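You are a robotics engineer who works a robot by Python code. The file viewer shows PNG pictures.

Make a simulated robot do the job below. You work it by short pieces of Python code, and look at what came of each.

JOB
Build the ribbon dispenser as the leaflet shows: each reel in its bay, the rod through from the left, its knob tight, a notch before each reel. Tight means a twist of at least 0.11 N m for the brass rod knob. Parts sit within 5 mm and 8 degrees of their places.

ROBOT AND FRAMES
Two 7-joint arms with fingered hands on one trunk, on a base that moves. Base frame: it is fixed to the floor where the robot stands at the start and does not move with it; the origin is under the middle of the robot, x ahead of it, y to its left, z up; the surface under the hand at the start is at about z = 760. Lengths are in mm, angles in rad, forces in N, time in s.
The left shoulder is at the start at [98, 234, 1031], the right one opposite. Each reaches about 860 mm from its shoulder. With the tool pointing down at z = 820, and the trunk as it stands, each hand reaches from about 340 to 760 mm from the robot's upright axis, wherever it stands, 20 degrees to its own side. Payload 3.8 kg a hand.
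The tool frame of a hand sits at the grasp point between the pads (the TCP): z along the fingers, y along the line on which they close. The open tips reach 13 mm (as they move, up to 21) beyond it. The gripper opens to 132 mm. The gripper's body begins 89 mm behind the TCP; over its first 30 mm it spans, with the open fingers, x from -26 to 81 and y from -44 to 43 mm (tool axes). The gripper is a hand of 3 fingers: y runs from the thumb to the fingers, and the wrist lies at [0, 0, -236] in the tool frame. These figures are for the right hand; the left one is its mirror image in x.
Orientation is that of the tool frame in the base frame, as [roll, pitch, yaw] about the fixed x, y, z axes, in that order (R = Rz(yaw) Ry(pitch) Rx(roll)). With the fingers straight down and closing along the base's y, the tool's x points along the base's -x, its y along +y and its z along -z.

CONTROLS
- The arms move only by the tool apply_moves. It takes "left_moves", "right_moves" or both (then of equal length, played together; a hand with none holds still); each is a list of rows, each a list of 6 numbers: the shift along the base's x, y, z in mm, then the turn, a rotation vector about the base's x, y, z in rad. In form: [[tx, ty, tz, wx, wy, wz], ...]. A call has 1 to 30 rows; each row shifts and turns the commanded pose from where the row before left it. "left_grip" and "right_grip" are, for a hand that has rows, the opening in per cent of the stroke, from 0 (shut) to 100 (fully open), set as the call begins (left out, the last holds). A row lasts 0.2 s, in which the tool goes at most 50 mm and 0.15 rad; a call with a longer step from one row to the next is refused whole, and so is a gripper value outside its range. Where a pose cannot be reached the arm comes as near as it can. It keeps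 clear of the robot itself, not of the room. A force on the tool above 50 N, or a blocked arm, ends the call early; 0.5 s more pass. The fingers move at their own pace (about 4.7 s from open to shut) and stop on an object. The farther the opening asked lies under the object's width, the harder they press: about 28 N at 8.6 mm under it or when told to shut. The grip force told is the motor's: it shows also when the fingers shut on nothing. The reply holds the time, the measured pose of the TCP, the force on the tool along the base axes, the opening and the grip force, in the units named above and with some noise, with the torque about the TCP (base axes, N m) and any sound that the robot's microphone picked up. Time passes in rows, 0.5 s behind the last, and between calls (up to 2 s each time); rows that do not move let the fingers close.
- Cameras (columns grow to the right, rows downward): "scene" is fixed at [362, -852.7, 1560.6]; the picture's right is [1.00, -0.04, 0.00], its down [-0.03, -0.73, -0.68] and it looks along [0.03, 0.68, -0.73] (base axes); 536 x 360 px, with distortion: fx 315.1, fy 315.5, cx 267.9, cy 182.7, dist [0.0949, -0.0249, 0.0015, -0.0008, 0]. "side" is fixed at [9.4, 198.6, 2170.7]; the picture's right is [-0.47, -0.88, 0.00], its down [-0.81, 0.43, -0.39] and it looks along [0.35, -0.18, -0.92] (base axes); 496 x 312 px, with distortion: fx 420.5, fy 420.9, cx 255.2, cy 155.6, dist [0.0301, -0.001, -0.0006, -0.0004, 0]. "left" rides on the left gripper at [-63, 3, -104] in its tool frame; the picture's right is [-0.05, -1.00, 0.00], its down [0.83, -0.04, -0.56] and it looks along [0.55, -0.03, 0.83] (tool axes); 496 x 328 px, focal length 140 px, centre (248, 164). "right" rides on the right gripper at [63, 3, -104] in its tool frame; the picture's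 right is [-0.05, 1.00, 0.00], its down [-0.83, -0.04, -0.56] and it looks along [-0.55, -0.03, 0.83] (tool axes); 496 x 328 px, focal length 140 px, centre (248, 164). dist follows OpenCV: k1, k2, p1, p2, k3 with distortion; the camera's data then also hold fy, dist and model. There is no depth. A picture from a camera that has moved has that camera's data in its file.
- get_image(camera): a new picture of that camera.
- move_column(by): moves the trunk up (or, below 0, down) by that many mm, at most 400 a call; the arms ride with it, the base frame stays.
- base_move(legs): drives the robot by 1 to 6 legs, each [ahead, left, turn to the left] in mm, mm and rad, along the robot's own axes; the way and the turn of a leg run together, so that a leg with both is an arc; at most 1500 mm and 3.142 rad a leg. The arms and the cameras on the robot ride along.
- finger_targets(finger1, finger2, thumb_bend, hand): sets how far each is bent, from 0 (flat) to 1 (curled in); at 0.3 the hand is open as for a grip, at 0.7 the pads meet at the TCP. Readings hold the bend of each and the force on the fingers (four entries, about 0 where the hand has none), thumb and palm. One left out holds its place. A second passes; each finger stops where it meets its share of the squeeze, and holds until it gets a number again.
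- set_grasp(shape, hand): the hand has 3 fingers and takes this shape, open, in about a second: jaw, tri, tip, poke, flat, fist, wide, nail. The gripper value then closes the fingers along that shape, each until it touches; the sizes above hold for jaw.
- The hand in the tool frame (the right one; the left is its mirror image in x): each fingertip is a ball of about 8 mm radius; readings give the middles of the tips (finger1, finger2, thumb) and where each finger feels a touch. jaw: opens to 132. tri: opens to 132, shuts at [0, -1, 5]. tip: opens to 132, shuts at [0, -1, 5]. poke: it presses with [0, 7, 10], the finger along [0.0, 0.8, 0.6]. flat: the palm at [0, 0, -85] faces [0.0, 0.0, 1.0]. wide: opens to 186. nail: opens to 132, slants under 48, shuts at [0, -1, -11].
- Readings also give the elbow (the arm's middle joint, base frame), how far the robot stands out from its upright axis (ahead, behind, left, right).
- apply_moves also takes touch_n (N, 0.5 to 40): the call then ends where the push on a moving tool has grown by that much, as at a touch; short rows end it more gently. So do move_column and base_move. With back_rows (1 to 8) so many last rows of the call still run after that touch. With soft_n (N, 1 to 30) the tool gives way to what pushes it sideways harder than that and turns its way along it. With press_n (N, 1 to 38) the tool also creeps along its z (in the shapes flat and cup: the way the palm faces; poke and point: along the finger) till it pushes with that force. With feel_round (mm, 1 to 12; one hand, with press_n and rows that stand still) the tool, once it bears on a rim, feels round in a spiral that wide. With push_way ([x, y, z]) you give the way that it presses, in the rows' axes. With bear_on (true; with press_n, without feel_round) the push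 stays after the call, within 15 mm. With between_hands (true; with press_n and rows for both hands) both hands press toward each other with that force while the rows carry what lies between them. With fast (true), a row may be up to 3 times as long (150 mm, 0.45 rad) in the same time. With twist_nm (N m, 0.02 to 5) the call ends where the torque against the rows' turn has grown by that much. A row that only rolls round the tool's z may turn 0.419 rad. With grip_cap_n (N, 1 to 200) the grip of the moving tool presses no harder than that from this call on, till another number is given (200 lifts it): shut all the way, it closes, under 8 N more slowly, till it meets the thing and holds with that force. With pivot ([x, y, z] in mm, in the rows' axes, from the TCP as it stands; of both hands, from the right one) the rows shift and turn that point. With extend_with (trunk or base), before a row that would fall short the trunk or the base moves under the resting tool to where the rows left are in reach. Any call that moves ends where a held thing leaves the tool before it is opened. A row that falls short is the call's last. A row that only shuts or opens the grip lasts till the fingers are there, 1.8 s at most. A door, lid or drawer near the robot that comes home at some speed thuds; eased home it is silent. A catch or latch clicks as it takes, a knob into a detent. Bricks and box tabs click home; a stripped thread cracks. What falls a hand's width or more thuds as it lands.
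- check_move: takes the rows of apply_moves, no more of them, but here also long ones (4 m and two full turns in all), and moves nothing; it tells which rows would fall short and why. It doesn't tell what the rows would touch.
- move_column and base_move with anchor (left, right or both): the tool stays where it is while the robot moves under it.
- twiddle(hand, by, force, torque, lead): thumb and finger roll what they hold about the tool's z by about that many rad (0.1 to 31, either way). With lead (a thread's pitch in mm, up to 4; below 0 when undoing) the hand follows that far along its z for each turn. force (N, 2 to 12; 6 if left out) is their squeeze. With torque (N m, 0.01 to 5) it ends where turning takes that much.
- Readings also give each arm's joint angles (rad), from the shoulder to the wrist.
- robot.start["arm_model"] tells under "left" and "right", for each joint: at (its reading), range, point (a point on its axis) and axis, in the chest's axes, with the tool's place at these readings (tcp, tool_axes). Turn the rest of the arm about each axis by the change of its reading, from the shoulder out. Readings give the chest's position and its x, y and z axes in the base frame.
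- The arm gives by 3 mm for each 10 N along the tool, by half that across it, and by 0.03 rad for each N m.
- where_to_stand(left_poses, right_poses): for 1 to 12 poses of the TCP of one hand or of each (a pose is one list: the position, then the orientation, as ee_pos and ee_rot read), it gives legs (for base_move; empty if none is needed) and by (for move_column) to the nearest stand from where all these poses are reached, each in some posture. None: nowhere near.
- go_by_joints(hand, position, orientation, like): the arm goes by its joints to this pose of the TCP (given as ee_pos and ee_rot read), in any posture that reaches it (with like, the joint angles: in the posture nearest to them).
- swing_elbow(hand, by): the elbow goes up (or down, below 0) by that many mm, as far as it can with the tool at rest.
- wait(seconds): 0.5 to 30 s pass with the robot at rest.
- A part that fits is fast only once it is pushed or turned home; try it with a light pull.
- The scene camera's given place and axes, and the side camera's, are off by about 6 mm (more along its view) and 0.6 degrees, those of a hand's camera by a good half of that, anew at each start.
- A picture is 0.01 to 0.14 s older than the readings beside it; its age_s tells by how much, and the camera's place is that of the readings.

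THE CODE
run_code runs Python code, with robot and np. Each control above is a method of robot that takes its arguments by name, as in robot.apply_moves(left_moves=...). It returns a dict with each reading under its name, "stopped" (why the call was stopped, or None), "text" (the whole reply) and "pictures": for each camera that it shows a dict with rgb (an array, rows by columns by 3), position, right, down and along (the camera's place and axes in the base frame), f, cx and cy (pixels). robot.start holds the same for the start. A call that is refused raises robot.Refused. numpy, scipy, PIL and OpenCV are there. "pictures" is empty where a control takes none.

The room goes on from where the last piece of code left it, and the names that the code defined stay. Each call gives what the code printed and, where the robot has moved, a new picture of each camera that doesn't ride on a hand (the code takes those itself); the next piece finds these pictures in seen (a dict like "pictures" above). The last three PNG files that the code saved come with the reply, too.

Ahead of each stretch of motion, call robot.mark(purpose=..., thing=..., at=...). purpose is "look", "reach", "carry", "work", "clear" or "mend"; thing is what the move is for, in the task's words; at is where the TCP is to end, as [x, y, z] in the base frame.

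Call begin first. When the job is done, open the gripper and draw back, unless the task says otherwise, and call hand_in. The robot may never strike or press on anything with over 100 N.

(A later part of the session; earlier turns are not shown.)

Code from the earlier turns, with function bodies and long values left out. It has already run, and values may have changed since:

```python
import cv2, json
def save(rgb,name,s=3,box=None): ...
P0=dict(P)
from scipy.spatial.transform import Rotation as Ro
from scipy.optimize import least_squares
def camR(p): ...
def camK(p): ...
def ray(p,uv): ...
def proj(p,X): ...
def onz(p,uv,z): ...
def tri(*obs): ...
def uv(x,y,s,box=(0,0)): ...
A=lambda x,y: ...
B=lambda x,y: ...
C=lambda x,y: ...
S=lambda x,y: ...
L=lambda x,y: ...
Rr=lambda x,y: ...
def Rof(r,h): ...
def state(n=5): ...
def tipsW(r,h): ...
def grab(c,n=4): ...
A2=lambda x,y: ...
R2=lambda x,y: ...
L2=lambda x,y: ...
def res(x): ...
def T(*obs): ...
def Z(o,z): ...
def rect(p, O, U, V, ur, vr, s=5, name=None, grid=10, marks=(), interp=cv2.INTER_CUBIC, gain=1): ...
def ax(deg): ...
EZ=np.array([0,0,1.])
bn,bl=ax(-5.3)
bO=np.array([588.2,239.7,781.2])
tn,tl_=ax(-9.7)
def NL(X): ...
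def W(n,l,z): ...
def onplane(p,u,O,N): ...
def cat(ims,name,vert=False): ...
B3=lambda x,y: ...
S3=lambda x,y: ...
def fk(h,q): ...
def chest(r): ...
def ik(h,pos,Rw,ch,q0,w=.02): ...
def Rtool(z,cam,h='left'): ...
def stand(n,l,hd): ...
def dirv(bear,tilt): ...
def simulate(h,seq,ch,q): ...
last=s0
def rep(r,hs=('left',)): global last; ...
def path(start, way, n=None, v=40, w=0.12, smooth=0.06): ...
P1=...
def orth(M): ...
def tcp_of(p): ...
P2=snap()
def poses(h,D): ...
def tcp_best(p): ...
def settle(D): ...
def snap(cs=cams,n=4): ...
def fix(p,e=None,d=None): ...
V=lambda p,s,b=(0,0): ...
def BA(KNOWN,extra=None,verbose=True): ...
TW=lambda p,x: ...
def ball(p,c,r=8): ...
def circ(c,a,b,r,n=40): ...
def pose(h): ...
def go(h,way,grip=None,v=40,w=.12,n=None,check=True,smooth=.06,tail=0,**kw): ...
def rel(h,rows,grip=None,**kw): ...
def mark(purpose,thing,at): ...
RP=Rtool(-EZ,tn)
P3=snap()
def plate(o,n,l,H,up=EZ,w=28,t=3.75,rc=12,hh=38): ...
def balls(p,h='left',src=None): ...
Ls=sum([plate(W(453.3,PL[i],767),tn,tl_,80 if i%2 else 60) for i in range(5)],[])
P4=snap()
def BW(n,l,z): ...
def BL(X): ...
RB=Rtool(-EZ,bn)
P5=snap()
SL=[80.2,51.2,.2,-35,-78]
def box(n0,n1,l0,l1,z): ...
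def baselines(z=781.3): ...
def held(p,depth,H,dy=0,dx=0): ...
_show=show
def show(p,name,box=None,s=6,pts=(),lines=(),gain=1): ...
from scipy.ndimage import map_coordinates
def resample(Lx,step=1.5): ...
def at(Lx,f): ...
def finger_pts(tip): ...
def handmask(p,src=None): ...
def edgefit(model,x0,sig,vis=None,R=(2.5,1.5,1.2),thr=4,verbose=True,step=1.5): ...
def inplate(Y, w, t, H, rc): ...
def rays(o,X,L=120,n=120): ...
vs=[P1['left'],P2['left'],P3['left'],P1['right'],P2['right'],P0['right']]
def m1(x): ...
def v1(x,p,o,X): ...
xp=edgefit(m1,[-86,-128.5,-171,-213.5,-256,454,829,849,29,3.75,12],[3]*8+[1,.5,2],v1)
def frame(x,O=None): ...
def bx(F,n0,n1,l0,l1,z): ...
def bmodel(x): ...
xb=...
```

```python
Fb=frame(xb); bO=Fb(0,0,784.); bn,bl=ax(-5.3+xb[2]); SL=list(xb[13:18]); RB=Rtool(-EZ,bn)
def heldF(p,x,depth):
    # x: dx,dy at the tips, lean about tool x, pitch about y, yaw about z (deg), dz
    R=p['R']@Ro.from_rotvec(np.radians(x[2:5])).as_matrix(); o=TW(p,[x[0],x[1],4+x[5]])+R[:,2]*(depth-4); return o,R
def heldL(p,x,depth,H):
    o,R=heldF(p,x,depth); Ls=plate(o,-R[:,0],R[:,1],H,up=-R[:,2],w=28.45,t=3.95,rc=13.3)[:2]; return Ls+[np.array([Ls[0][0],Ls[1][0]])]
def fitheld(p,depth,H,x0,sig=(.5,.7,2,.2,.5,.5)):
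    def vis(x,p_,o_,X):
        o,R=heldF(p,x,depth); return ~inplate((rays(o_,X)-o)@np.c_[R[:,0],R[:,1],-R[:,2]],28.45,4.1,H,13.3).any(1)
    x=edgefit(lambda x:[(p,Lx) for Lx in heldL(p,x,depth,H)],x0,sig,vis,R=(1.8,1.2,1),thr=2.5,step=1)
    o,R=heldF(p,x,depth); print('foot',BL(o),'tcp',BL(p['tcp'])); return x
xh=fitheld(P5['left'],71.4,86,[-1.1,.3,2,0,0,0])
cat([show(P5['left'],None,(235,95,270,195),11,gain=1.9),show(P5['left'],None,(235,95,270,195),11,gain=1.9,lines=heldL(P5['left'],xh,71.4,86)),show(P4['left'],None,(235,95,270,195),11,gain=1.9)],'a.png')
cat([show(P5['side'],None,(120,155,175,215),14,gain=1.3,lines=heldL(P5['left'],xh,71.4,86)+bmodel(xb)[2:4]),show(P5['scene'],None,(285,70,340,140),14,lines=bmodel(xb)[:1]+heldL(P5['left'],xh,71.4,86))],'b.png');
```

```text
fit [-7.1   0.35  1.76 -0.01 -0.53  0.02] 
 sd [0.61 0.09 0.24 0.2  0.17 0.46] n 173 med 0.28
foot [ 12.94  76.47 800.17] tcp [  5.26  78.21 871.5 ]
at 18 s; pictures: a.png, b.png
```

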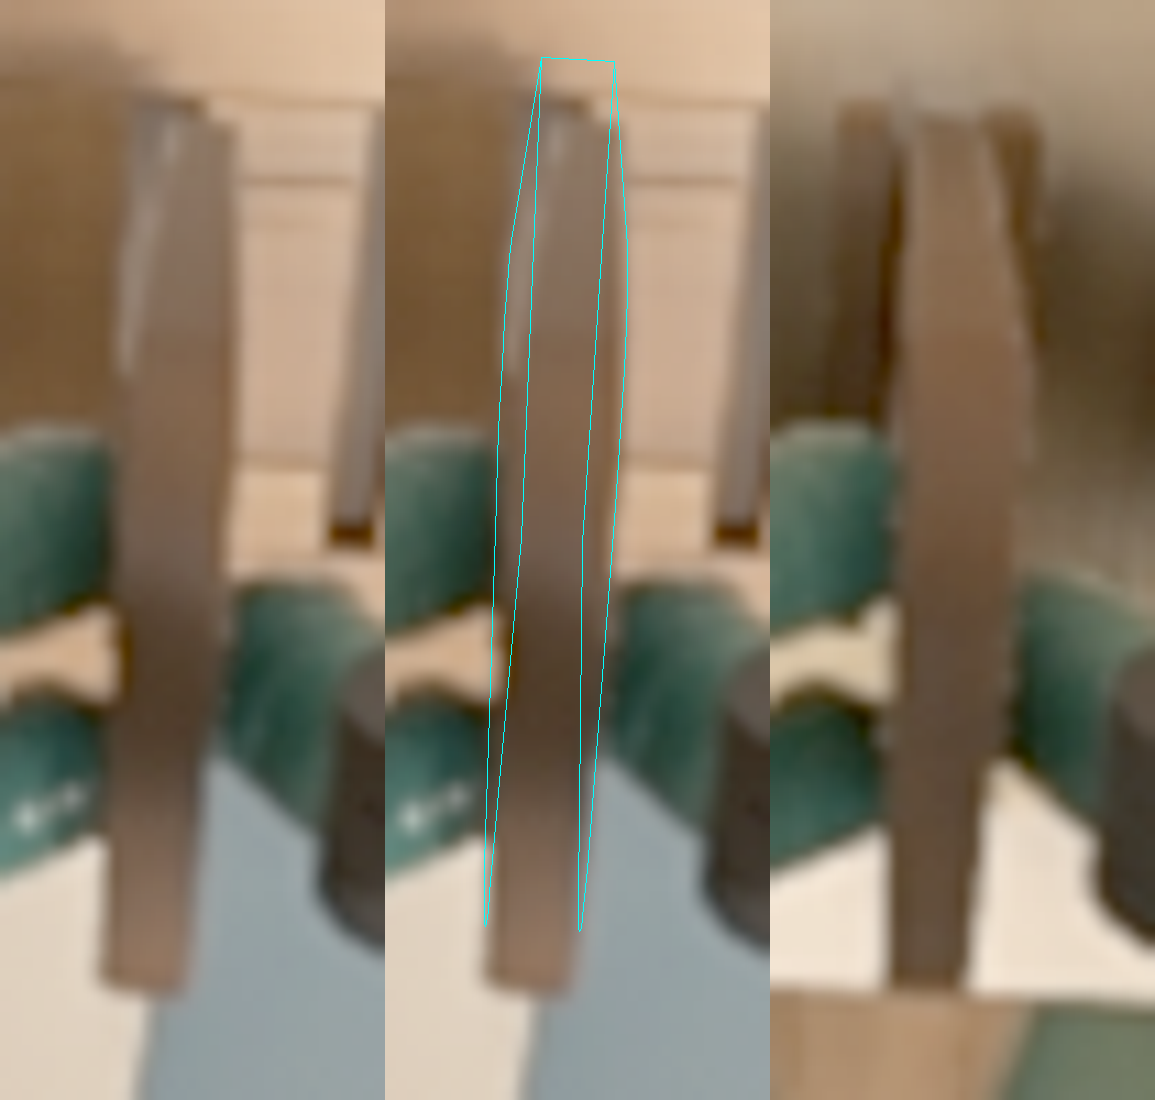

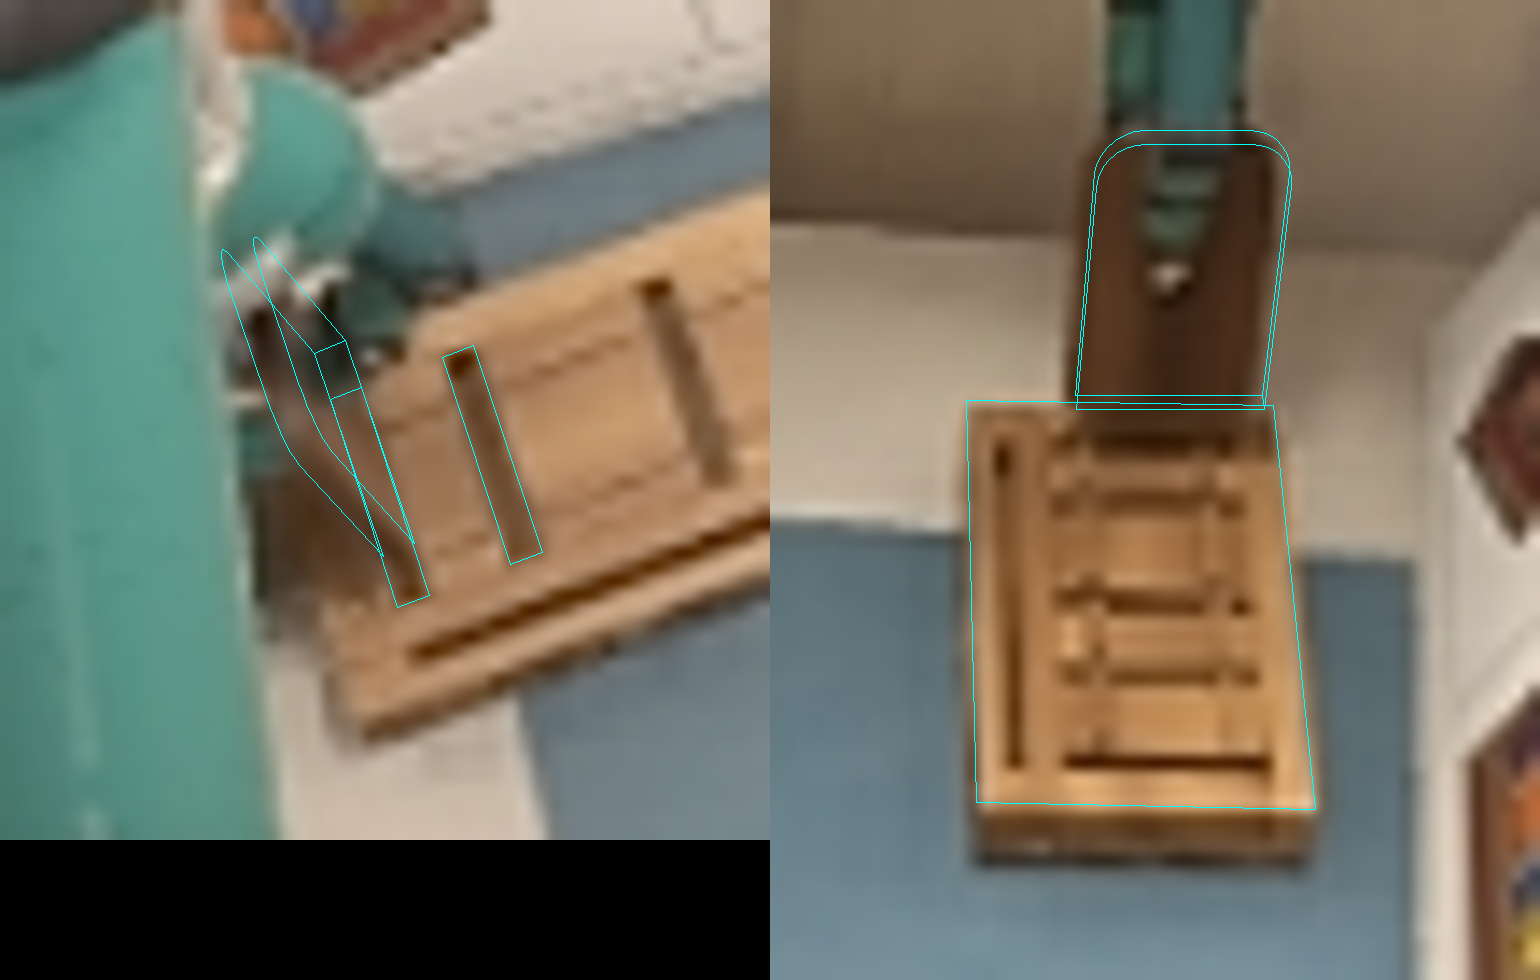

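```python
import inspect
_ls=least_squares
def edgefit(model,x0,sig,vis=None,R=(2.5,1.5,1.2),thr=4,verbose=True,step=1.5):
    from scipy.ndimage import spline_filter
    x=np.array(x0,float); x0=x.copy(); sig=np.array(sig,float); masks={}
    for rad in R:
        M=model(x); D=[]
        for p,Lx in M:
            q=fix(p); f=resample(Lx,step); X,t=at(Lx,f); u=proj(q,X); tt=proj(q,X+.1*t/np.linalg.norm(t,axis=1)[:,None])-u; sc=np.linalg.norm(tt,axis=1); tt/=sc[:,None]; nn=np.c_[-tt[:,1],tt[:,0]]
            if id(p) not in masks: masks[id(p)]=handmask(p)|p.get('mask',0)
            H,Wd=masks[id(p)].shape; ok=(u[:,0]>3)&(u[:,0]<Wd-4)&(u[:,1]>3)&(u[:,1]<H-4); ui=np.clip(u.round().astype(int),0,[Wd-1,H-1]); ok&=masks[id(p)][ui[:,1],ui[:,0]]==0
            if vis: ok&=vis(x,p,q['position'],X)
            s=np.arange(-rad-.5,rad+.51,.1); S_=u[:,None]+s[None,:,None]*nn[:,None]
            if 'spl' not in p: p['spl']=[spline_filter(p['rgb'][...,c].astype(float)) for c in range(3)]
            I=np.stack([map_coordinates(p['spl'][c],[S_[...,1],S_[...,0]],prefilter=False,mode='mirror') for c in range(3)],-1)
            g=np.linalg.norm(I[:,10:]-I[:,:-10],axis=-1); k=g.argmax(1); gm=g.max(1); ok&=(k>0)&(k<g.shape[1]-1)&(gm>thr)
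            D.append((q,f[ok],(u+s[k+5][:,None]*nn)[ok],nn[ok],(np.minimum(gm/20,1)*np.sqrt(np.minimum(sc*10*step/1.5,1)))[ok]))
        def res(x):
            o=[(x-x0)/sig]
            for (p,Lx),(q,f,tg,nn,w) in zip(model(x),D):
                if len(f):
                    e=((proj(q,at(Lx,f)[0])-tg)*nn).sum(1)/.35; o.append(w*e/(1+e*e/2)**.35)
            return np.concatenate(o)
        sol=least_squares(res,x,x_scale=sig); x=sol.x
    sd=np.sqrt(np.diag(np.linalg.pinv(sol.jac.T@sol.jac)))
    if verbose: print('fit',x.round(2),'\n sd',sd.round(2),'n',len(sol.fun),'med',np.median(abs(sol.fun)).round(2))
    return x
def heldL(p,x,depth,H):
    o,R=heldF(p,x,depth); Ls=plate(o,-R[:,0],R[:,1],H,up=-R[:,2],w=28.45,t=3.95,rc=13.3)[:2]
    k=np.argmax(proj(fix(p),Ls[0])[:,1])
    return Ls+[np.array([Ls[0][0],Ls[1][0]]),np.array([Ls[0][k],Ls[1][k]])]
xh=fitheld(P5['left'],71.4,86,[-1.1,.3,2,0,0,0])
def aim(p,x,depth,foot):
    # tool pose that sets the held plate upright with its foot here
    Rr_=Ro.from_rotvec(np.radians(x[2:5])).as_matrix(); Rt=RB@Rr_.T
    return foot+EZ*(depth-4)-Rt@np.array([x[0],x[1],4+x[5]]),Rt
tg=aim(P5['left'],xh,71.4,BW(6.1,SL[0],787.5)); print(BL(tg[0]))
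if abs(xh[0]+1.1)<1.5:
    go('left',[tg],v=10)
    P6=snap(['left']); xh=fitheld(P6['left'],71.4,86,xh)
    cat([show(P6['left'],None,(225,90,290,195),11,gain=1.9),show(P6['left'],None,(225,90,290,195),11,gain=1.9,lines=heldL(P6['left'],xh,71.4,86)+bmodel(xb))],'a.png')
```

```text
fit [-0.89  0.11  2.48 -0.15 -0.01 -0.69] 
 sd [0.26 0.07 0.14 0.18 0.17 0.34] n 201 med 0.17
foot [  6.87  75.36 800.86] tcp [  5.26  78.21 871.5 ]
[  5.22  78.47 858.21]
t 18.7 stopped: None
   left_touch : [[-12.3, 4.1, 5.0], [12.7, 4.5, 5.0], [0.5, -4.6, 2.4]]
   left joints allow a turn about the tool's z of : [1.571, -4.363]
   stops so far : 1
   left NL [538.  414.9 857.1] xyz [600.2, 318.3, 857.1] rot [3.1, -0.002, 3.049] F [0.3, 0.3, 0.0] M [-0.02, 0.03, 0.0] w 4.7 g 28.4
     tips [[-11.8, 8.7, 4.7], [12.0, 9.0, 5.2], [0.0, -8.5, 3.2]] ff [13.3, 13.3, 0.0, 0.1, 26.6, 0.0] bend [0.69, 0.69, 0.69] q [1.705, 1.922, -1.225, 1.623, -1.339, 1.501, -1.375] elbow [ 239.1  412.4 1109.9]
fit [-0.7   0.13  2.39 -0.12 -0.11 -0.83] 
 sd [0.28 0.07 0.16 0.19 0.17 0.33] n 203 med 0.24
foot [  5.28  79.6  785.91] tcp [  4.51  79.27 856.47]
at 19 s; pictures: scene, side, a.png
```

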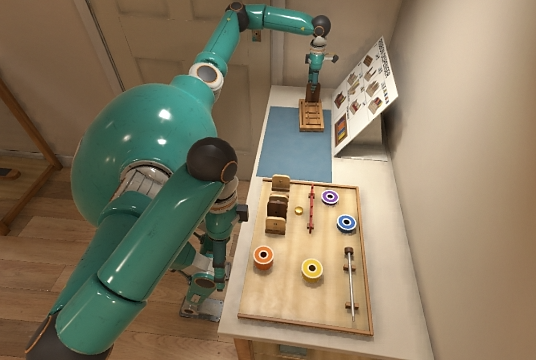

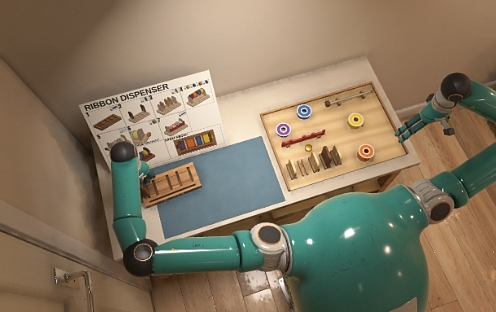

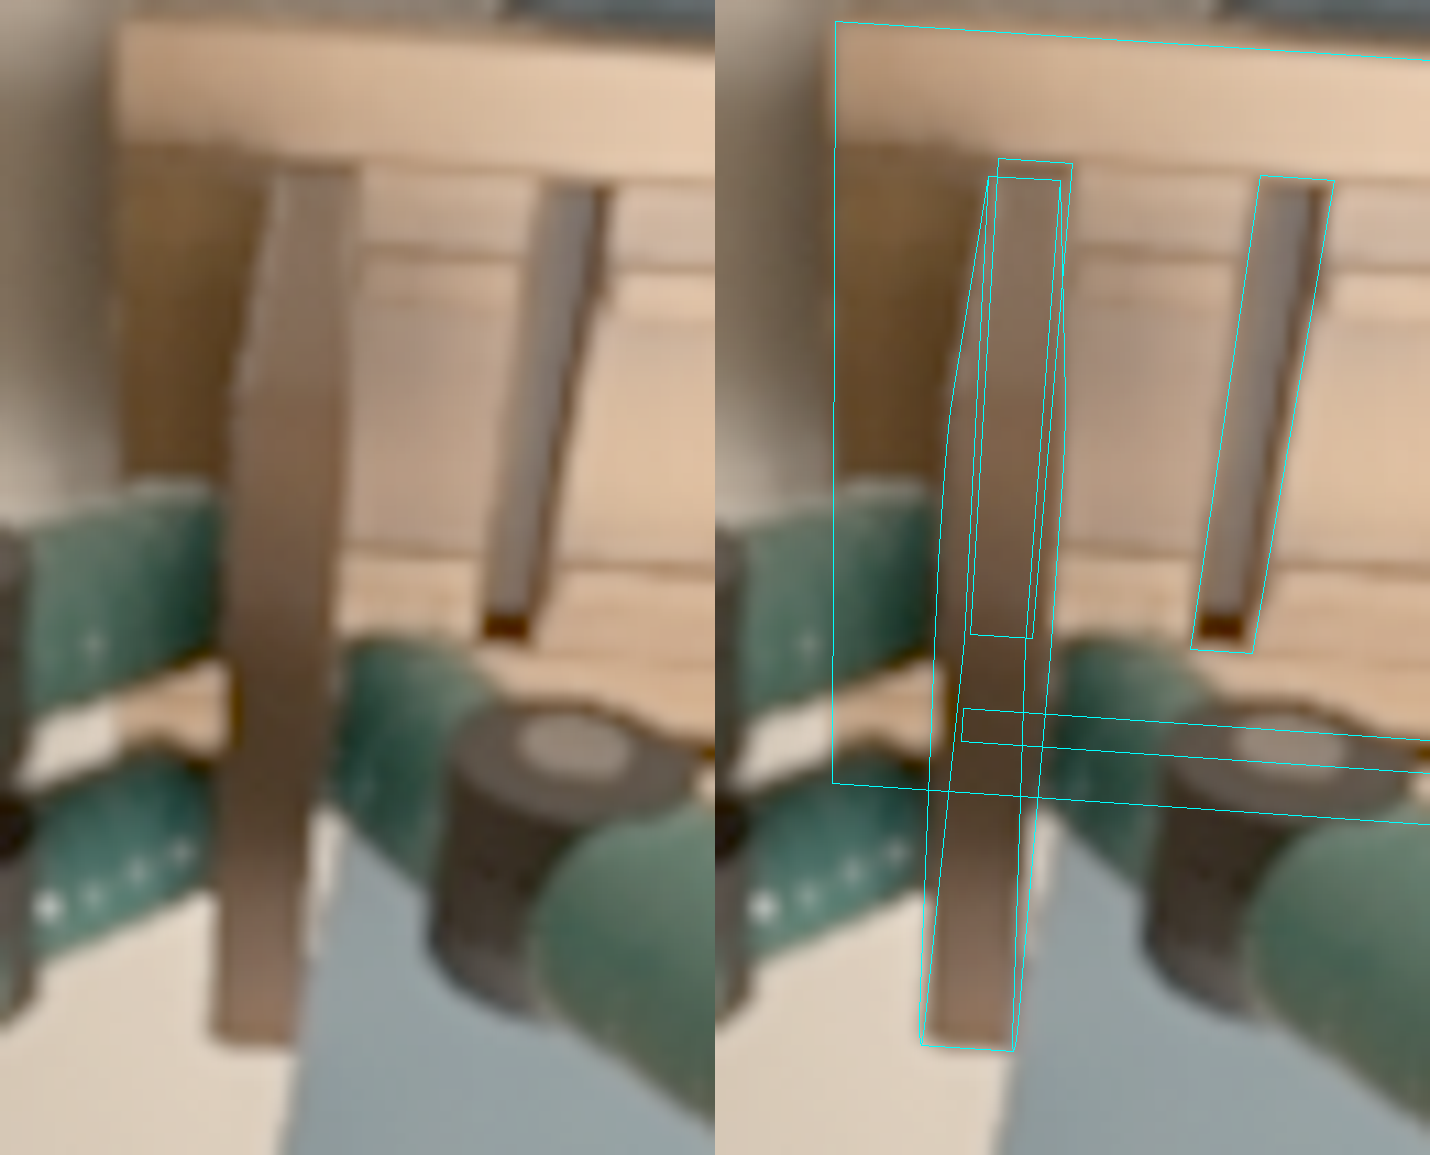

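```python
placed={}
def fitbase(p,skip=(),xheld=None,sig=(1,1,.15,.7),R=(1.8,1.2,1)):
    def xx(d): x=xb.copy(); x[:4]+=d; return x
    def vis(d,p_,o_,X):
        Q=rays(o_,X,150,100); bad=np.zeros(len(X),bool)
        if xheld is not None:
            o,Rm=heldF(p,*xheld[:2]); bad|=inplate((Q-o)@np.c_[Rm[:,0],Rm[:,1],-Rm[:,2]],31,6.5,xheld[2]+2,13).any(1)
        for i,H in placed.items(): bad|=inplate((Q-BW(6.1,SL[i],780))@np.c_[bn,bl,EZ],31,6,H-778,13).any(1)
        return ~bad
    d=edgefit(lambda d:[(p,Lx) for i,Lx in enumerate(bmodel(xx(d))) if i-2 not in skip and i-2 not in placed],[0,0,0,0],sig,vis,R=R)
    return xx(d)
def slot_err(p,i,xh,depth,H):
    x=fitbase(p,(i,),(xh,depth,H)); s=frame(x)(x[10],x[13+i],x[3]); o,Rm=heldF(p,xh,depth); e=s-o
    print('slot - foot (n,l,z)',np.array([e@bn,e@bl,e[2]]).round(2),'turn',np.degrees(Ro.from_matrix(RB@Rm.T).as_rotvec()).round(2)); return e,x
e,x_=slot_err(P6['left'],0,xh,71.4,86)
if np.linalg.norm(e[:2])<2:
    rel('left',[[e[0],e[1],0],[0,0,-1.5],[0,0,-2],[0,0,-2.5],[0,0,-3],[0,0,-3],[0,0,-3],[0,0,-3],[0,0,-3]],touch_n=4)
    print(BL(pose('left')[0]))
```

```text
fit [ 0.04  0.33  0.04 -0.66] 
 sd [0.04 0.06 0.03 0.08] n 727 med 0.26
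slot - foot (n,l,z) [ 0.81 -0.54 -2.37] turn [-0.04  0.06 -0.25]
t 21.3 stopped: stopped in row 9 (left hand): the force on the tool changed by as much as was asked; the commanded pose now lies on the row's line, as far along as the tool got
   left_touch : [[-11.8, 4.4, 3.3], [12.5, 4.0, 4.0], [-0.6, -3.5, 3.3]]
   left joints allow a turn about the tool's z of : [1.571, -4.363]
   stops so far : 1
   stopped in row 9 (left hand) : the force on the tool changed by as much as was asked; the commanded pose now lies on the row's line, as far along as the tool got
   left NL [537.6 415.6 840.2] xyz [599.9, 319.1, 840.2] rot [3.1, -0.002, 3.049] F [-0.9, 0.1, 0.7] M [-0.03, 0.02, 0.0] w 4.8 g 28.5
     tips [[-11.8, 8.7, 4.7], [12.0, 9.0, 5.2], [0.0, -8.5, 3.2]] ff [13.8, 13.9, 0.0, 0.0, 27.7, 0.0] bend [0.69, 0.69, 0.69] q [1.672, 1.915, -1.239, 1.632, -1.342, 1.45, -1.37] elbow [ 243.2  411.6 1106.1]
[  4.41  79.27 839.25]
at 21 s; pictures: scene, side
```

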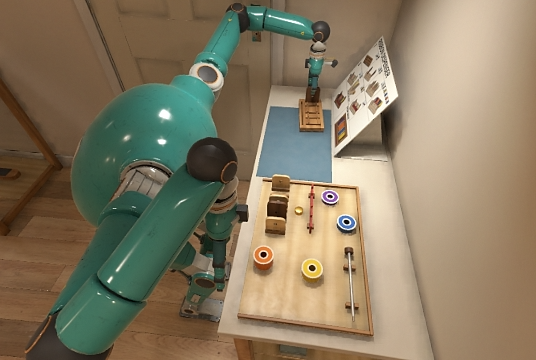

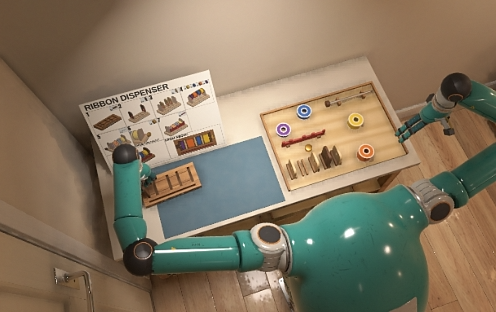

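```python
mark('work','first end post',BW(4.5,79,838))
rel('left',[[0,0,0]]*7,press_n=12)
P7=snap(['left']); xh=fitheld(P7['left'],71.4,86,xh); e,x_=slot_err(P7['left'],0,xh,71.4,86)
cat([show(P7['left'],None,(225,90,290,195),10,gain=1.9),show(P7['left'],None,(225,90,290,195),10,gain=1.9,lines=heldL(P7['left'],xh,71.4,86)+bmodel(xb))],'a.png');
```

```text
t 22.9 stopped: None
   left_mean force : [-3.84, 0.42, 10.14]
   left_touch : [[-13.2, 4.0, 3.8], [11.7, 3.9, 4.3], [0.2, -3.5, 2.8]]
   right_mean force : [-0.06, 0.01, -0.04]
   left joints allow a turn about the tool's z of : [1.571, -4.363]
   stops so far : 1
   left NL [537.6 414.7 838.4] xyz [599.8, 318.2, 838.4] rot [3.098, 0.002, 3.049] F [-4.5, 0.5, 12.6] M [0.05, 0.0, -0.01] w 4.8 g 28.0
     tips [[-11.8, 8.7, 4.7], [12.0, 9.0, 5.2], [0.0, -8.5, 3.2]] ff [14.7, 14.9, 0.0, 0.0, 29.5, 0.1] bend [0.7, 0.7, 0.69] q [1.667, 1.913, -1.239, 1.632, -1.344, 1.443, -1.368] elbow [ 243.2  411.6 1106.1]
fit [-0.31  0.28  1.92 -0.13  0.39 -1.1 ] 
 sd [0.29 0.08 0.16 0.19 0.18 0.33] n 206 med 0.23
foot [  5.41  80.06 768.8 ] tcp [  4.77  78.98 839.09]
fit [-0.26  0.76 -0.03  0.63] 
 sd [0.03 0.05 0.03 0.07] n 678 med 0.27
slot - foot (n,l,z) [ 0.47 -0.57 16.02] turn [-0.54  0.33  0.22]
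at 23 s; pictures: scene, side, a.png
```

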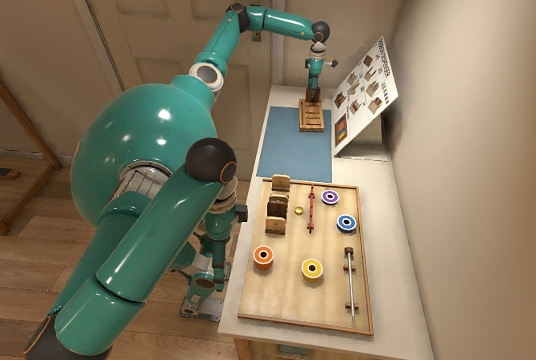

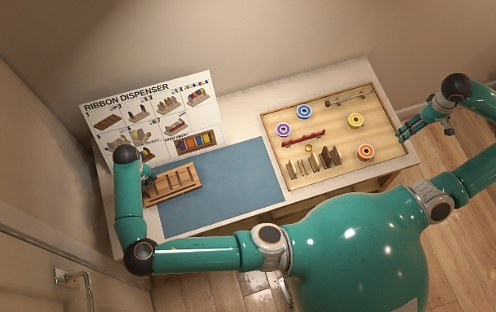

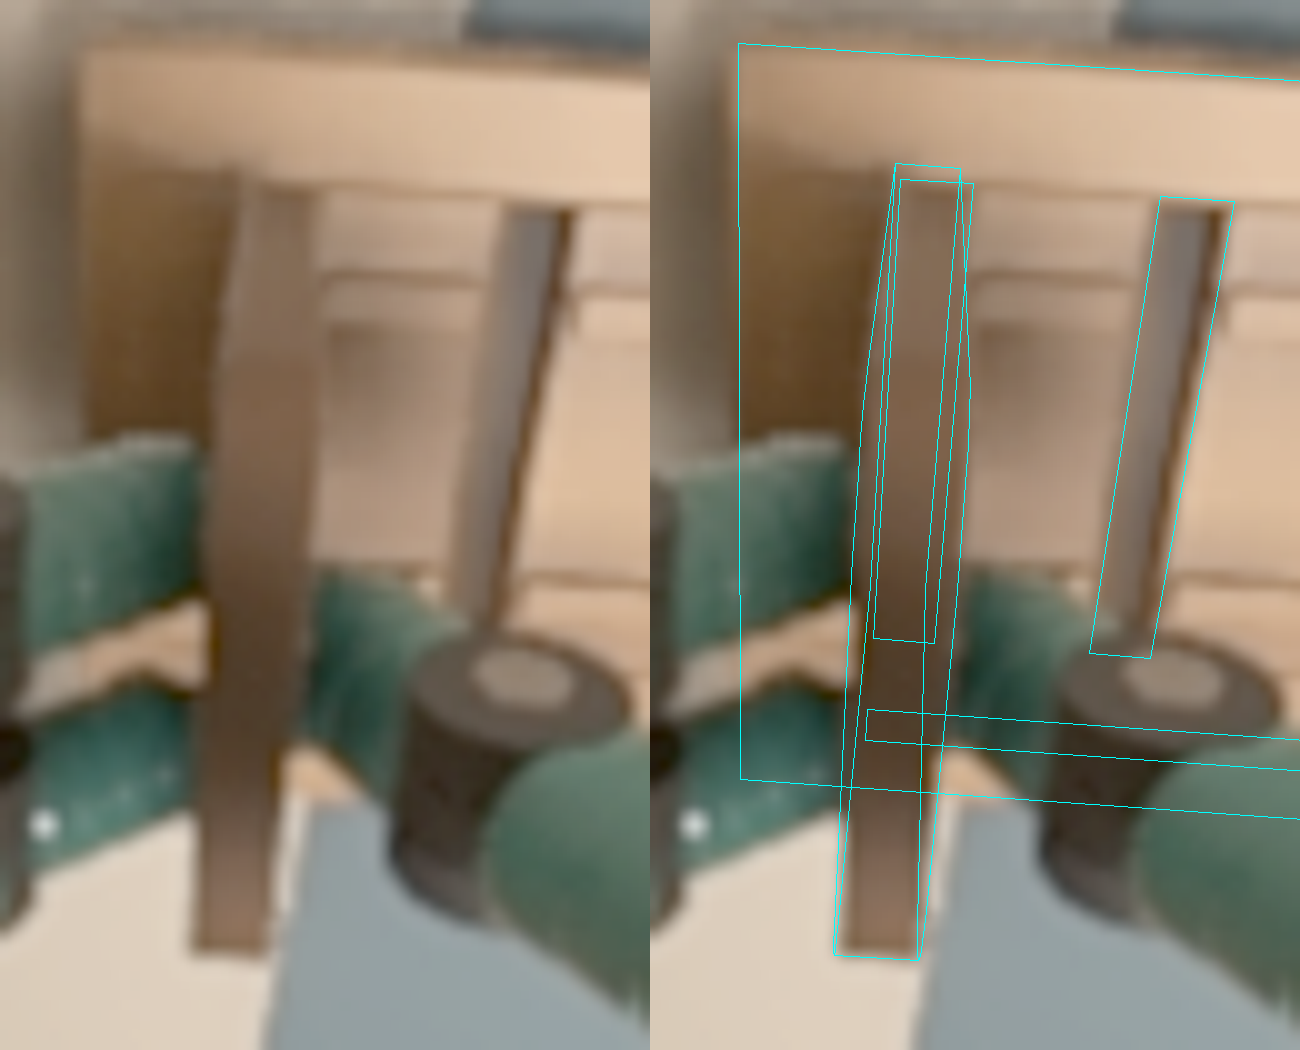

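```python
rel('left',[[0,0,2],[0,0,2],[0,0,1.5],[0,0,0],[0,0,0],[0,0,0]])
P8=snap(['left']); xh=fitheld(P8['left'],71.4,86,xh); e,x_=slot_err(P8['left'],0,xh,71.4,86)
```

```text
t 24.1 stopped: None
   left_mean force : [-1.25, -0.32, 2.16]
   left_touch : [[-11.9, 4.0, 4.5], [12.0, 3.1, 4.3], [0.3, -3.8, 4.6]]
   right_mean force : [0.13, -0.04, -0.02]
   left joints allow a turn about the tool's z of : [1.571, -4.363]
   stops so far : 1
   left NL [539.2 415.5 839.6] xyz [601.5, 318.7, 839.6] rot [3.1, 0.0, 3.05] F [-2.0, -0.8, 2.0] M [0.0, 0.05, 0.01] w 4.5 g 27.8
     tips [[-11.8, 8.7, 4.7], [12.0, 9.0, 5.2], [0.0, -8.5, 3.2]] ff [13.7, 14.0, 0.0, 0.1, 27.9, 0.0] bend [0.7, 0.7, 0.69] q [1.667, 1.915, -1.234, 1.63, -1.342, 1.45, -1.372] elbow [ 243.2  411.6 1106.1]
fit [ 0.02  0.06  2.59  0.06  0.33 -0.44] 
 sd [0.28 0.08 0.19 0.19 0.19 0.33] n 225 med 0.33
foot [  5.27  79.17 768.63] tcp [  5.36  79.16 839.58]
fit [ 0.4   0.25 -0.02  0.3 ] 
 sd [0.03 0.05 0.03 0.07] n 673 med 0.27
slot - foot (n,l,z) [ 1.26 -0.19 15.87] turn [ 0.17 -0.08  0.18]
at 24 s; pictures: scene, side
```

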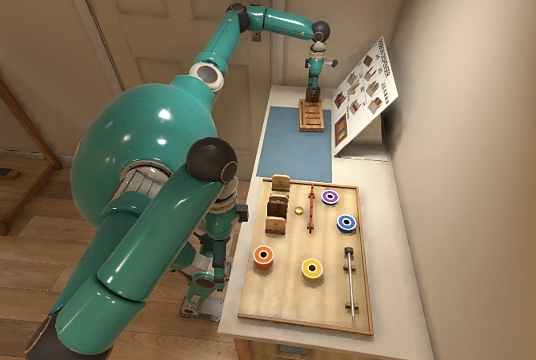

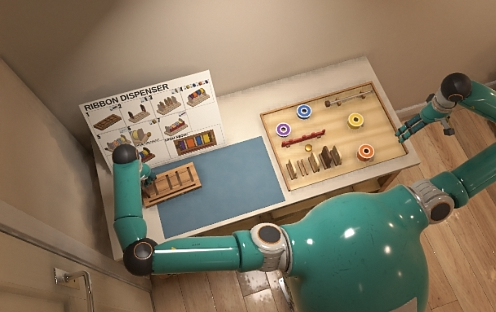

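```python
rel('left',[[-.3,0,2],[-.2,0,2],[0,0,0],[0,0,0],[0,0,0]])
P8=snap(['left']); xh=fitheld(P8['left'],71.4,86,xh); e,x_=slot_err(P8['left'],0,xh,71.4,86)
```

```text
t 25.2 stopped: None
   left_mean force : [-0.37, 0.07, -0.55]
   left_touch : [[-11.8, 4.0, 4.5], [11.9, 4.1, 3.5], [0.4, -4.4, 4.8]]
   right_mean force : [-0.01, 0.21, -0.04]
   left joints allow a turn about the tool's z of : [1.571, -4.363]
   stops so far : 1
   left NL [539.4 417.2 843. ] xyz [602.0, 320.3, 843.0] rot [3.1, 0.0, 3.05] F [-0.5, 1.1, -0.6] M [-0.03, 0.03, 0.03] w 4.5 g 28.0
     tips [[-11.8, 8.7, 4.7], [12.0, 9.0, 5.2], [0.0, -8.5, 3.2]] ff [13.6, 13.6, 0.0, 0.1, 27.2, 0.0] bend [0.69, 0.7, 0.69] q [1.67, 1.913, -1.229, 1.627, -1.342, 1.461, -1.372] elbow [ 241.1  412.9 1104.9]
fit [0.26 0.11 1.88 0.15 0.24 0.05] 
 sd [0.24 0.08 0.19 0.17 0.18 0.3 ] n 209 med 0.25
foot [  5.08  80.33 770.6 ] tcp [  5.61  79.44 842.04]
fit [ 0.12  0.53 -0.03 -0.35] 
 sd [0.03 0.05 0.03 0.07] n 676 med 0.27
slot - foot (n,l,z) [ 1.19 -1.08 13.24] turn [-0.54 -0.17  0.07]
at 25 s; pictures: scene, side
```

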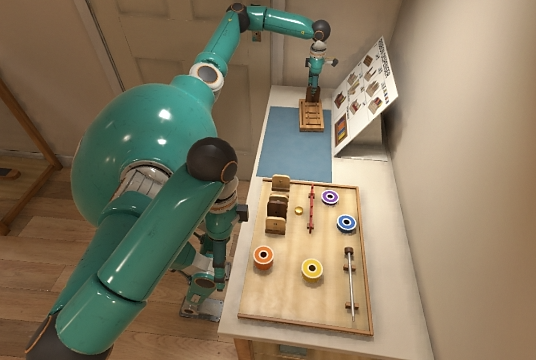

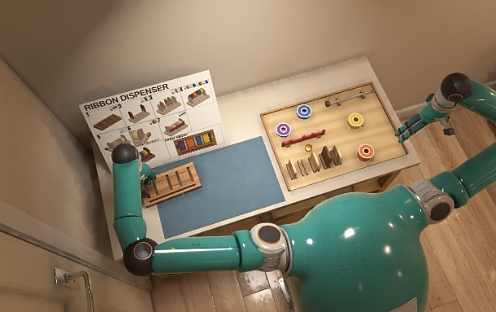

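```python
rel('left',[[0,0,-3],[-.5,0,-3],[-.5,0,-3],[-.5,0,-3],[-.5,0,-3],[0,0,0],[0,0,0]])
P9=snap(['left']); xh=fitheld(P9['left'],71.4,86,xh); e,x_=slot_err(P9['left'],0,xh,71.4,86)
x2=x_.copy(); x2[3]-=16
x3=xb.copy(); x3[3]-=16
cat([show(P9['left'],None,(260,100,295,165),14,gain=1.5),show(P9['left'],None,(260,100,295,165),14,gain=1.5,lines=bmodel(x_)[3:4]+bmodel(x2)[3:4]),show(P6['left'],None,(260,95,295,160),14,gain=1.5,lines=bmodel(xb)[3:4]+bmodel(x3)[3:4])],'a.png');
```

```text
t 26.7 stopped: None
   left_mean force : [0.57, 0.36, 18.47]
   left_touch : [[-12.1, 4.4, 3.5], [11.8, 4.1, 3.2], [0.1, -4.2, 3.1]]
   right_mean force : [-0.07, 0.11, -0.26]
   left joints allow a turn about the tool's z of : [1.571, -4.363]
   stops so far : 1
   left NL [537.8 415.4 836.9] xyz [600.1, 318.8, 836.9] rot [3.098, 0.01, 3.052] F [0.6, -0.6, 17.6] M [0.04, 0.04, 0.0] w 5.3 g 27.8
     tips [[-11.8, 8.7, 4.7], [12.1, 8.6, 3.7], [0.0, -8.5, 3.2]] ff [15.9, 16.2, 0.0, 0.0, 32.0, 0.0] bend [0.7, 0.7, 0.69] q [1.655, 1.92, -1.232, 1.639, -1.344, 1.431, -1.368] elbow [ 241.   413.5 1106.6]
fit [ 1.1   0.32  1.76  0.25  0.38 -0.25] 
 sd [0.25 0.07 0.17 0.17 0.19 0.31] n 217 med 0.24
foot [  3.49  80.65 766.66] tcp [  4.19  79.31 837.8 ]
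fit [-0.42  0.47 -0.06  0.1 ] 
 sd [0.03 0.05 0.03 0.07] n 675 med 0.27
slot - foot (n,l,z) [ 2.28 -1.46 17.64] turn [-0.71  0.38  0.16]
at 27 s; pictures: scene, side, a.png
```

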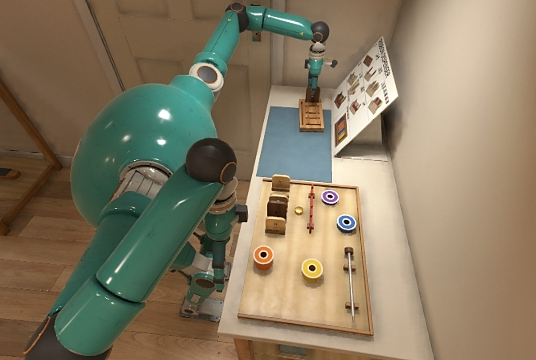

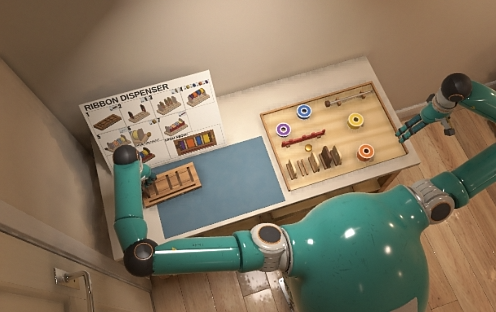

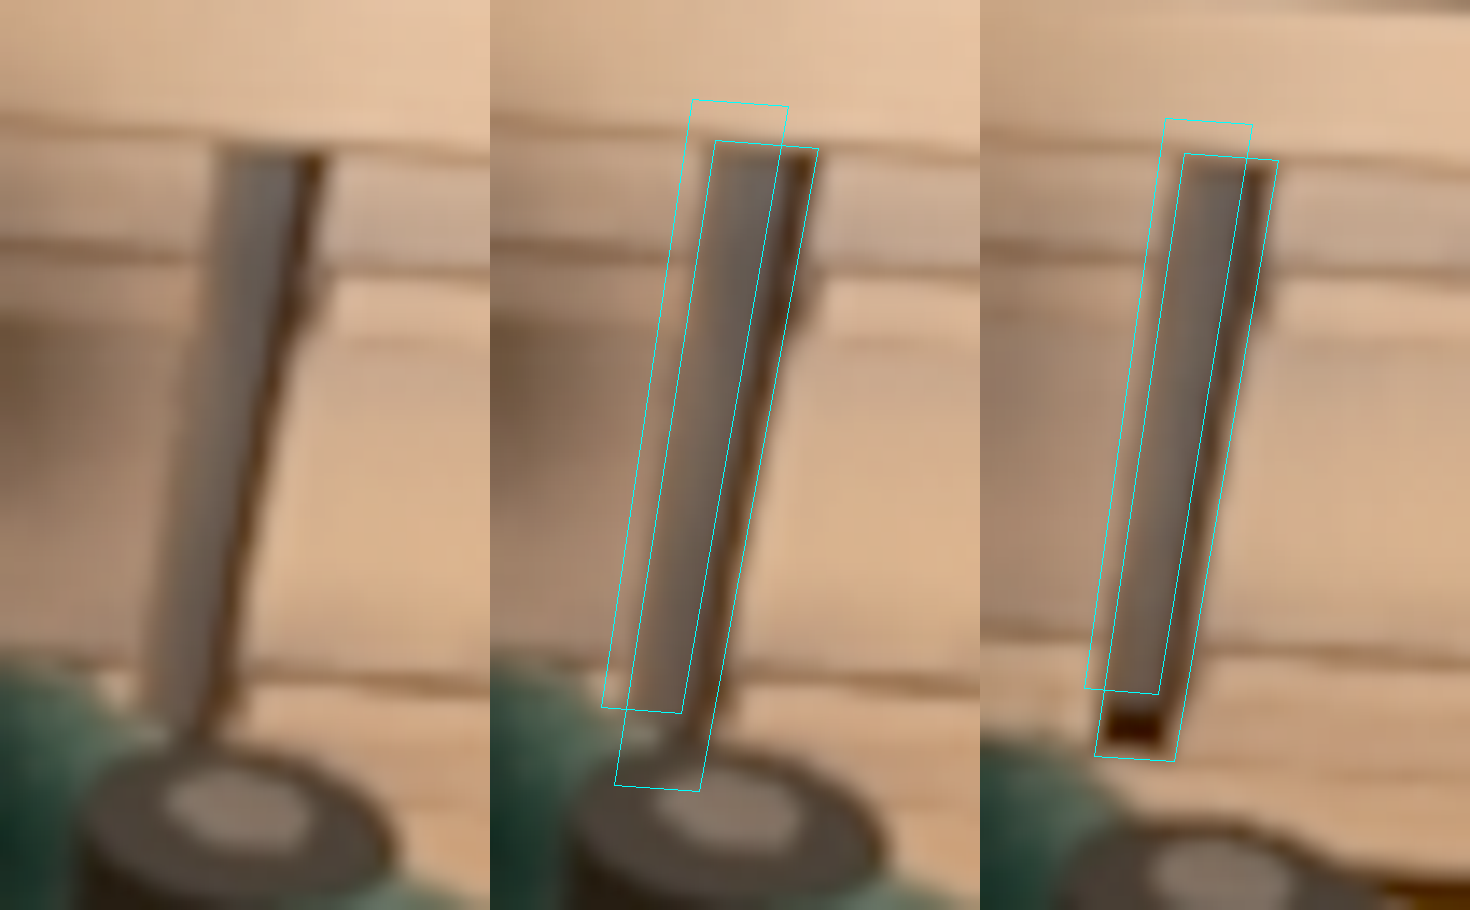

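```python
mark('clear','first end post',BW(5,79,885))
rel('left',[[.3,0,4],[.3,0,3.5]])
rel('left',[[0,0,0]],grip=16)
placed[0]=854.5
mark('reach','second end post',W(454.6,-212.6,841))
go('left',[(BW(5,79,900),RB),(W(454.6,-212.6,900),RP),(W(454.6,-212.6,868),RP)],v=40,smooth=.025)
P10=snap(); print(NL(P10['left']['tcp']))
PL=list(xp[:5])
def rackplate(p,i,others):
    H=xp[6+i%2]
    def vis(x,p_,o,X):
        Q=rays(o,X); bad=np.zeros(len(X),bool)
        for j in others: bad|=inplate((Q-W(xp[5],xp[j],767))@np.c_[tn,tl_,EZ],29,4.5,xp[6+j%2]-767,13.3).any(1)
        return ~(bad|inplate((Q-W(x[0],x[1],767))@np.c_[tn,tl_,EZ],28.45,4.1,H-767,13.3).any(1))
    def m(x):
        Ls=[Lx[:-1] for Lx in plate(W(x[0],x[1],780),tn,tl_,H-780,w=28.45,t=3.95,rc=13.3)[:2]]; k=np.argmax(proj(fix(p),Ls[0])[:,1])
        return [(p,Lx) for Lx in Ls+[np.array([Ls[0][k],Ls[1][k]])]]
    return edgefit(m,[xp[5],xp[i]],[.7,1],vis,R=(1.8,1.2))
xr=rackplate(P10['left'],3,[2,4])
show(P10['left'],'a.png',(180,70,400,200),6,lines=[Lx for p,Lx in m1(xp) if p is P3['left']][4:],gain=1.4);
```

```text
t 27.3 stopped: None
   left_touch : [[-11.4, 4.8, 5.1], [12.6, 4.9, 4.8], [0.5, -2.9, 2.7]]
   left joints allow a turn about the tool's z of : [1.571, -4.363]
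   stops so far : 1
   left NL [537.6 415.4 837.4] xyz [599.9, 318.9, 837.4] rot [3.098, 0.005, 3.048] F [1.8, 0.2, 6.7] M [0.05, -0.01, 0.0] w 5.0 g 28.0
     tips [[-11.8, 9.9, 5.2], [12.3, 9.5, 4.4], [0.0, -8.5, 3.2]] ff [14.7, 14.4, 0.0, 0.1, 29.0, 0.0] bend [0.69, 0.69, 0.69] q [1.655, 1.92, -1.227, 1.639, -1.342, 1.44, -1.368] elbow [ 243.   410.  1107.4]
t 28.9 stopped: None
   left_mean force : [0.04, 0.06, 0.6]
   right_mean force : [0.01, 0.1, -0.06]
   left joints allow a turn about the tool's z of : [1.571, -4.363]
   stops so far : 1
   left NL [537.5 415.4 837.4] xyz [599.8, 318.9, 837.4] rot [3.098, 0.005, 3.048] F [-0.3, -0.1, 0.1] M [-0.03, -0.07, -0.02] w 21.8 g 0.0
     tips [[-12.9, 18.2, 5.3], [11.9, 18.3, 5.4], [-0.1, -19.1, 3.8]] ff [0.0, 0.0, 0.0, 0.0, 0.0, 0.0] bend [0.64, 0.64, 0.63] q [1.655, 1.92, -1.227, 1.639, -1.342, 1.44, -1.367] elbow [ 238.9  414.2 1106.5]
t 33.5 stopped: None
   left joints allow a turn about the tool's z of : [3.142, -2.793]
   stops so far : 1
   left NL [ 452.5 -211.4  864.9] xyz [410.4, -284.6, 864.9] rot [-3.14, -0.01, 2.966] F [0.2, 0.1, -0.4] M [-0.01, 0.0, 0.0] w 22.1 g 0.0
     tips [[-12.9, 18.2, 5.3], [11.9, 18.6, 4.9], [-0.1, -19.1, 3.8]] ff [0.0, 0.0, 0.1, 0.0, 0.0, 0.0] bend [0.64, 0.64, 0.63] q [2.229, 0.496, -1.239, 1.859, -1.396, 1.618, 0.26] elbow [ 504.6   82.7 1081.6]
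[ 452.4 -211.2  864.4]
fit [ 454.38 -212.41] 
 sd [0.22 0.05] n 191 med 0.46
at 34 s; pictures: scene, side, a.png
```

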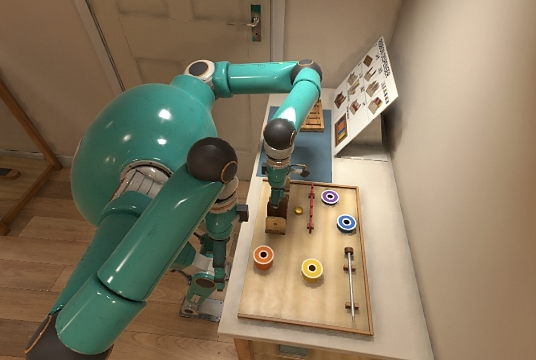

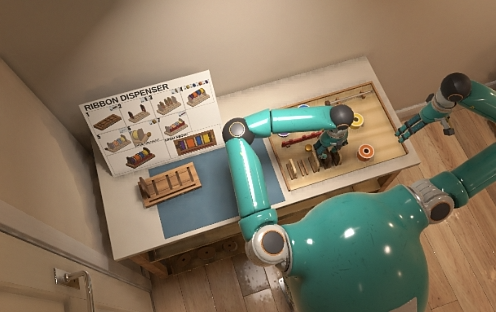

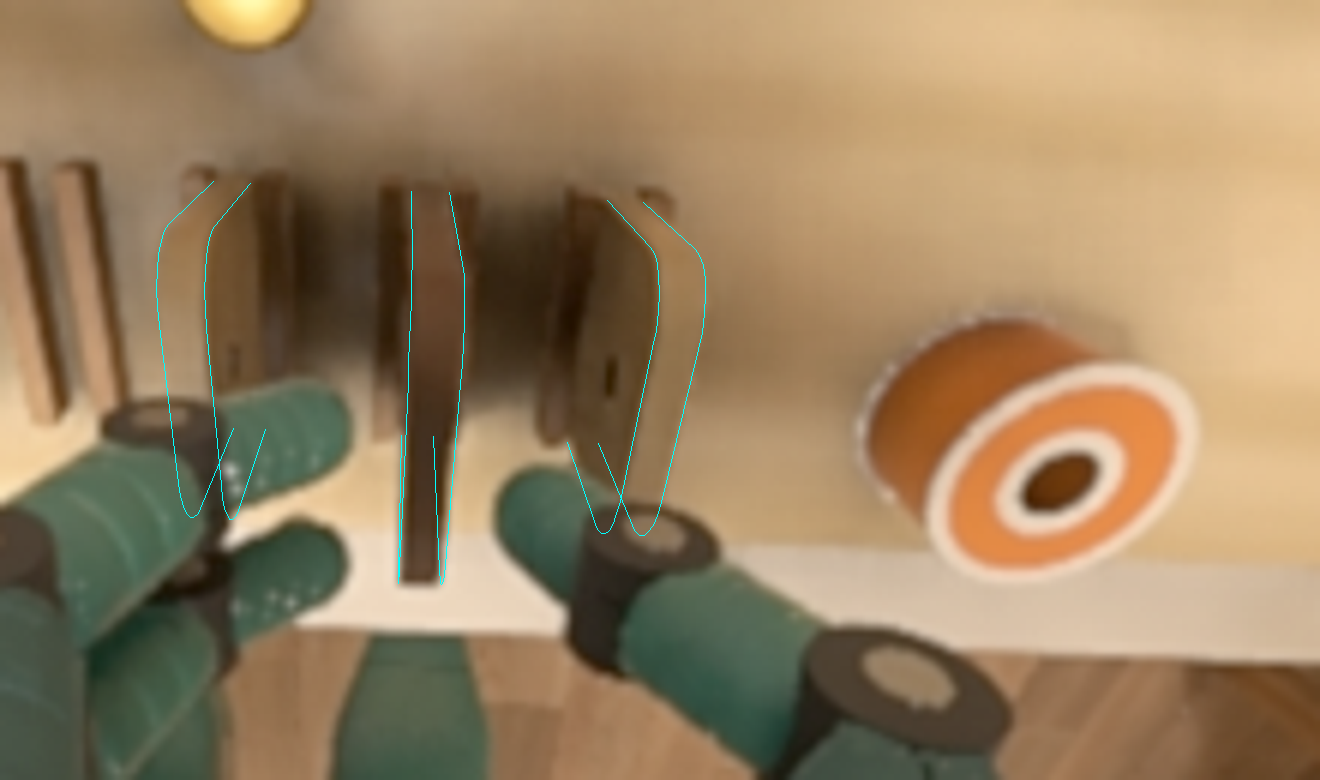

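```python
LEAN=Ro.from_rotvec([np.radians(-2.3),0,0]).as_matrix()
def take_plate(i,xr,z,thing,slot,zc=925):
    go('left',[(W(xr[0],xr[1]-.3,z),RP@LEAN)],v=15)
    rel('left',[[0,0,0]],grip=0)
    t,_=pose('left'); depth=t[2]-767; dx=NL(t)[0]-xr[0]
    assert last['left_grasp_force']>15 and last['left_width']>2.5
    mark('carry',thing,BW(6,SL[slot],768+depth))
    go('left',[(t+EZ*35,RP@LEAN),(W(xr[0],xr[1],zc),RP@LEAN),(BW(4,SL[slot]-15,zc),RB@LEAN),(BW(6,SL[slot],zc-20),RB@LEAN),(BW(6+dx,SL[slot],790+depth),RB@LEAN)],v=35,smooth=.025)
    return depth,dx
def look_plate(slot,depth,H,x0):
    D=snap(['left']); p=D['left']; xh=fitheld(p,depth,H,x0,sig=(.7,.7,2,.2,.5,.3)); e,x_=slot_err(p,slot,xh,depth,H)
    cat([show(p,None,(215,90,290,195),10,gain=1.6),show(p,None,(215,90,290,195),10,gain=1.6,lines=heldL(p,xh,depth,H)+bmodel(x_))],'a.png'); return p,xh,e
depth,dx=take_plate(3,xr,841,'second end post',4)
p,xh,e=look_plate(4,depth,86,[dx,.1,2.4,0,0,-.7])
```

```text
t 34.8 stopped: None
   left joints allow a turn about the tool's z of : [3.142, -2.793]
   stops so far : 1
   left NL [ 454.6 -214.2  841.7] xyz [412.0, -287.7, 841.7] rot [3.101, -0.001, 2.973] F [-0.5, -0.4, 0.6] M [-0.04, -0.01, 0.04] w 22.1 g 0.1
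     tips [[-12.9, 18.2, 5.3], [11.9, 18.6, 4.9], [-0.1, -19.1, 3.8]] ff [0.0, 0.1, 0.1, 0.0, 0.0, 0.0] bend [0.64, 0.64, 0.63] q [2.215, 0.452, -1.29, 1.829, -1.436, 1.618, 0.269] elbow [ 507.7   69.9 1073.2]
t 36.2 stopped: None
   left_mean force : [0.04, 0.12, 0.45]
   left_touch : [[-11.4, 4.3, 5.0], [12.3, 4.5, 5.2], [-0.1, -4.3, 3.4]]
   right_mean force : [0.16, 0.17, -0.12]
   left joints allow a turn about the tool's z of : [3.142, -2.793]
   stops so far : 1
   left NL [ 454.8 -214.   841.5] xyz [412.2, -287.6, 841.5] rot [3.098, -0.001, 2.974] F [-0.4, -0.4, 0.7] M [0.0, 0.0, -0.02] w 3.7 g 28.0
     tips [[-11.7, 9.0, 4.9], [12.1, 9.4, 5.2], [-0.1, -10.0, 3.7]] ff [13.0, 12.8, 0.0, 0.0, 25.3, 0.1] bend [0.69, 0.7, 0.69] q [2.215, 0.452, -1.29, 1.829, -1.436, 1.618, 0.269] elbow [ 507.7   69.9 1073.2]
t 40.6 stopped: None
   left_touch : [[-11.3, 3.7, 4.5], [12.4, 4.1, 4.6], [-0.5, -3.8, 4.4]]
   left joints allow a turn about the tool's z of : [2.094, -3.84]
   stops so far : 1
   left NL [554.1 257.3 865.1] xyz [589.5, 160.3, 865.1] rot [3.102, 0.002, 3.045] F [-1.0, -1.1, 0.2] M [-0.03, 0.01, 0.04] w 3.7 g 28.0
     tips [[-11.7, 9.0, 4.9], [12.1, 9.4, 5.2], [-0.9, -9.2, 3.2]] ff [13.3, 13.0, 0.0, 0.1, 26.3, 0.1] bend [0.69, 0.7, 0.69] q [1.728, 1.721, -1.04, 1.922, -1.386, 1.614, -0.864] elbow [ 297.7  401.6 1090.1]
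fit [ 1.24 -0.08  2.57 -0.15  0.07 -1.05] 
 sd [0.27 0.06 0.14 0.19 0.15 0.26] n 247 med 0.2
foot [  7.67 -80.27 791.85] tcp [  8.54 -79.88 865.04]
fit [ 0.01  0.7  -0.07  0.25] 
 sd [0.06 0.06 0.04 0.12] n 395 med 0.26
slot - foot (n,l,z) [-1.64  2.69 -7.4 ] turn [0.38 0.27 0.18]
at 41 s; pictures: scene, side, a.png
```

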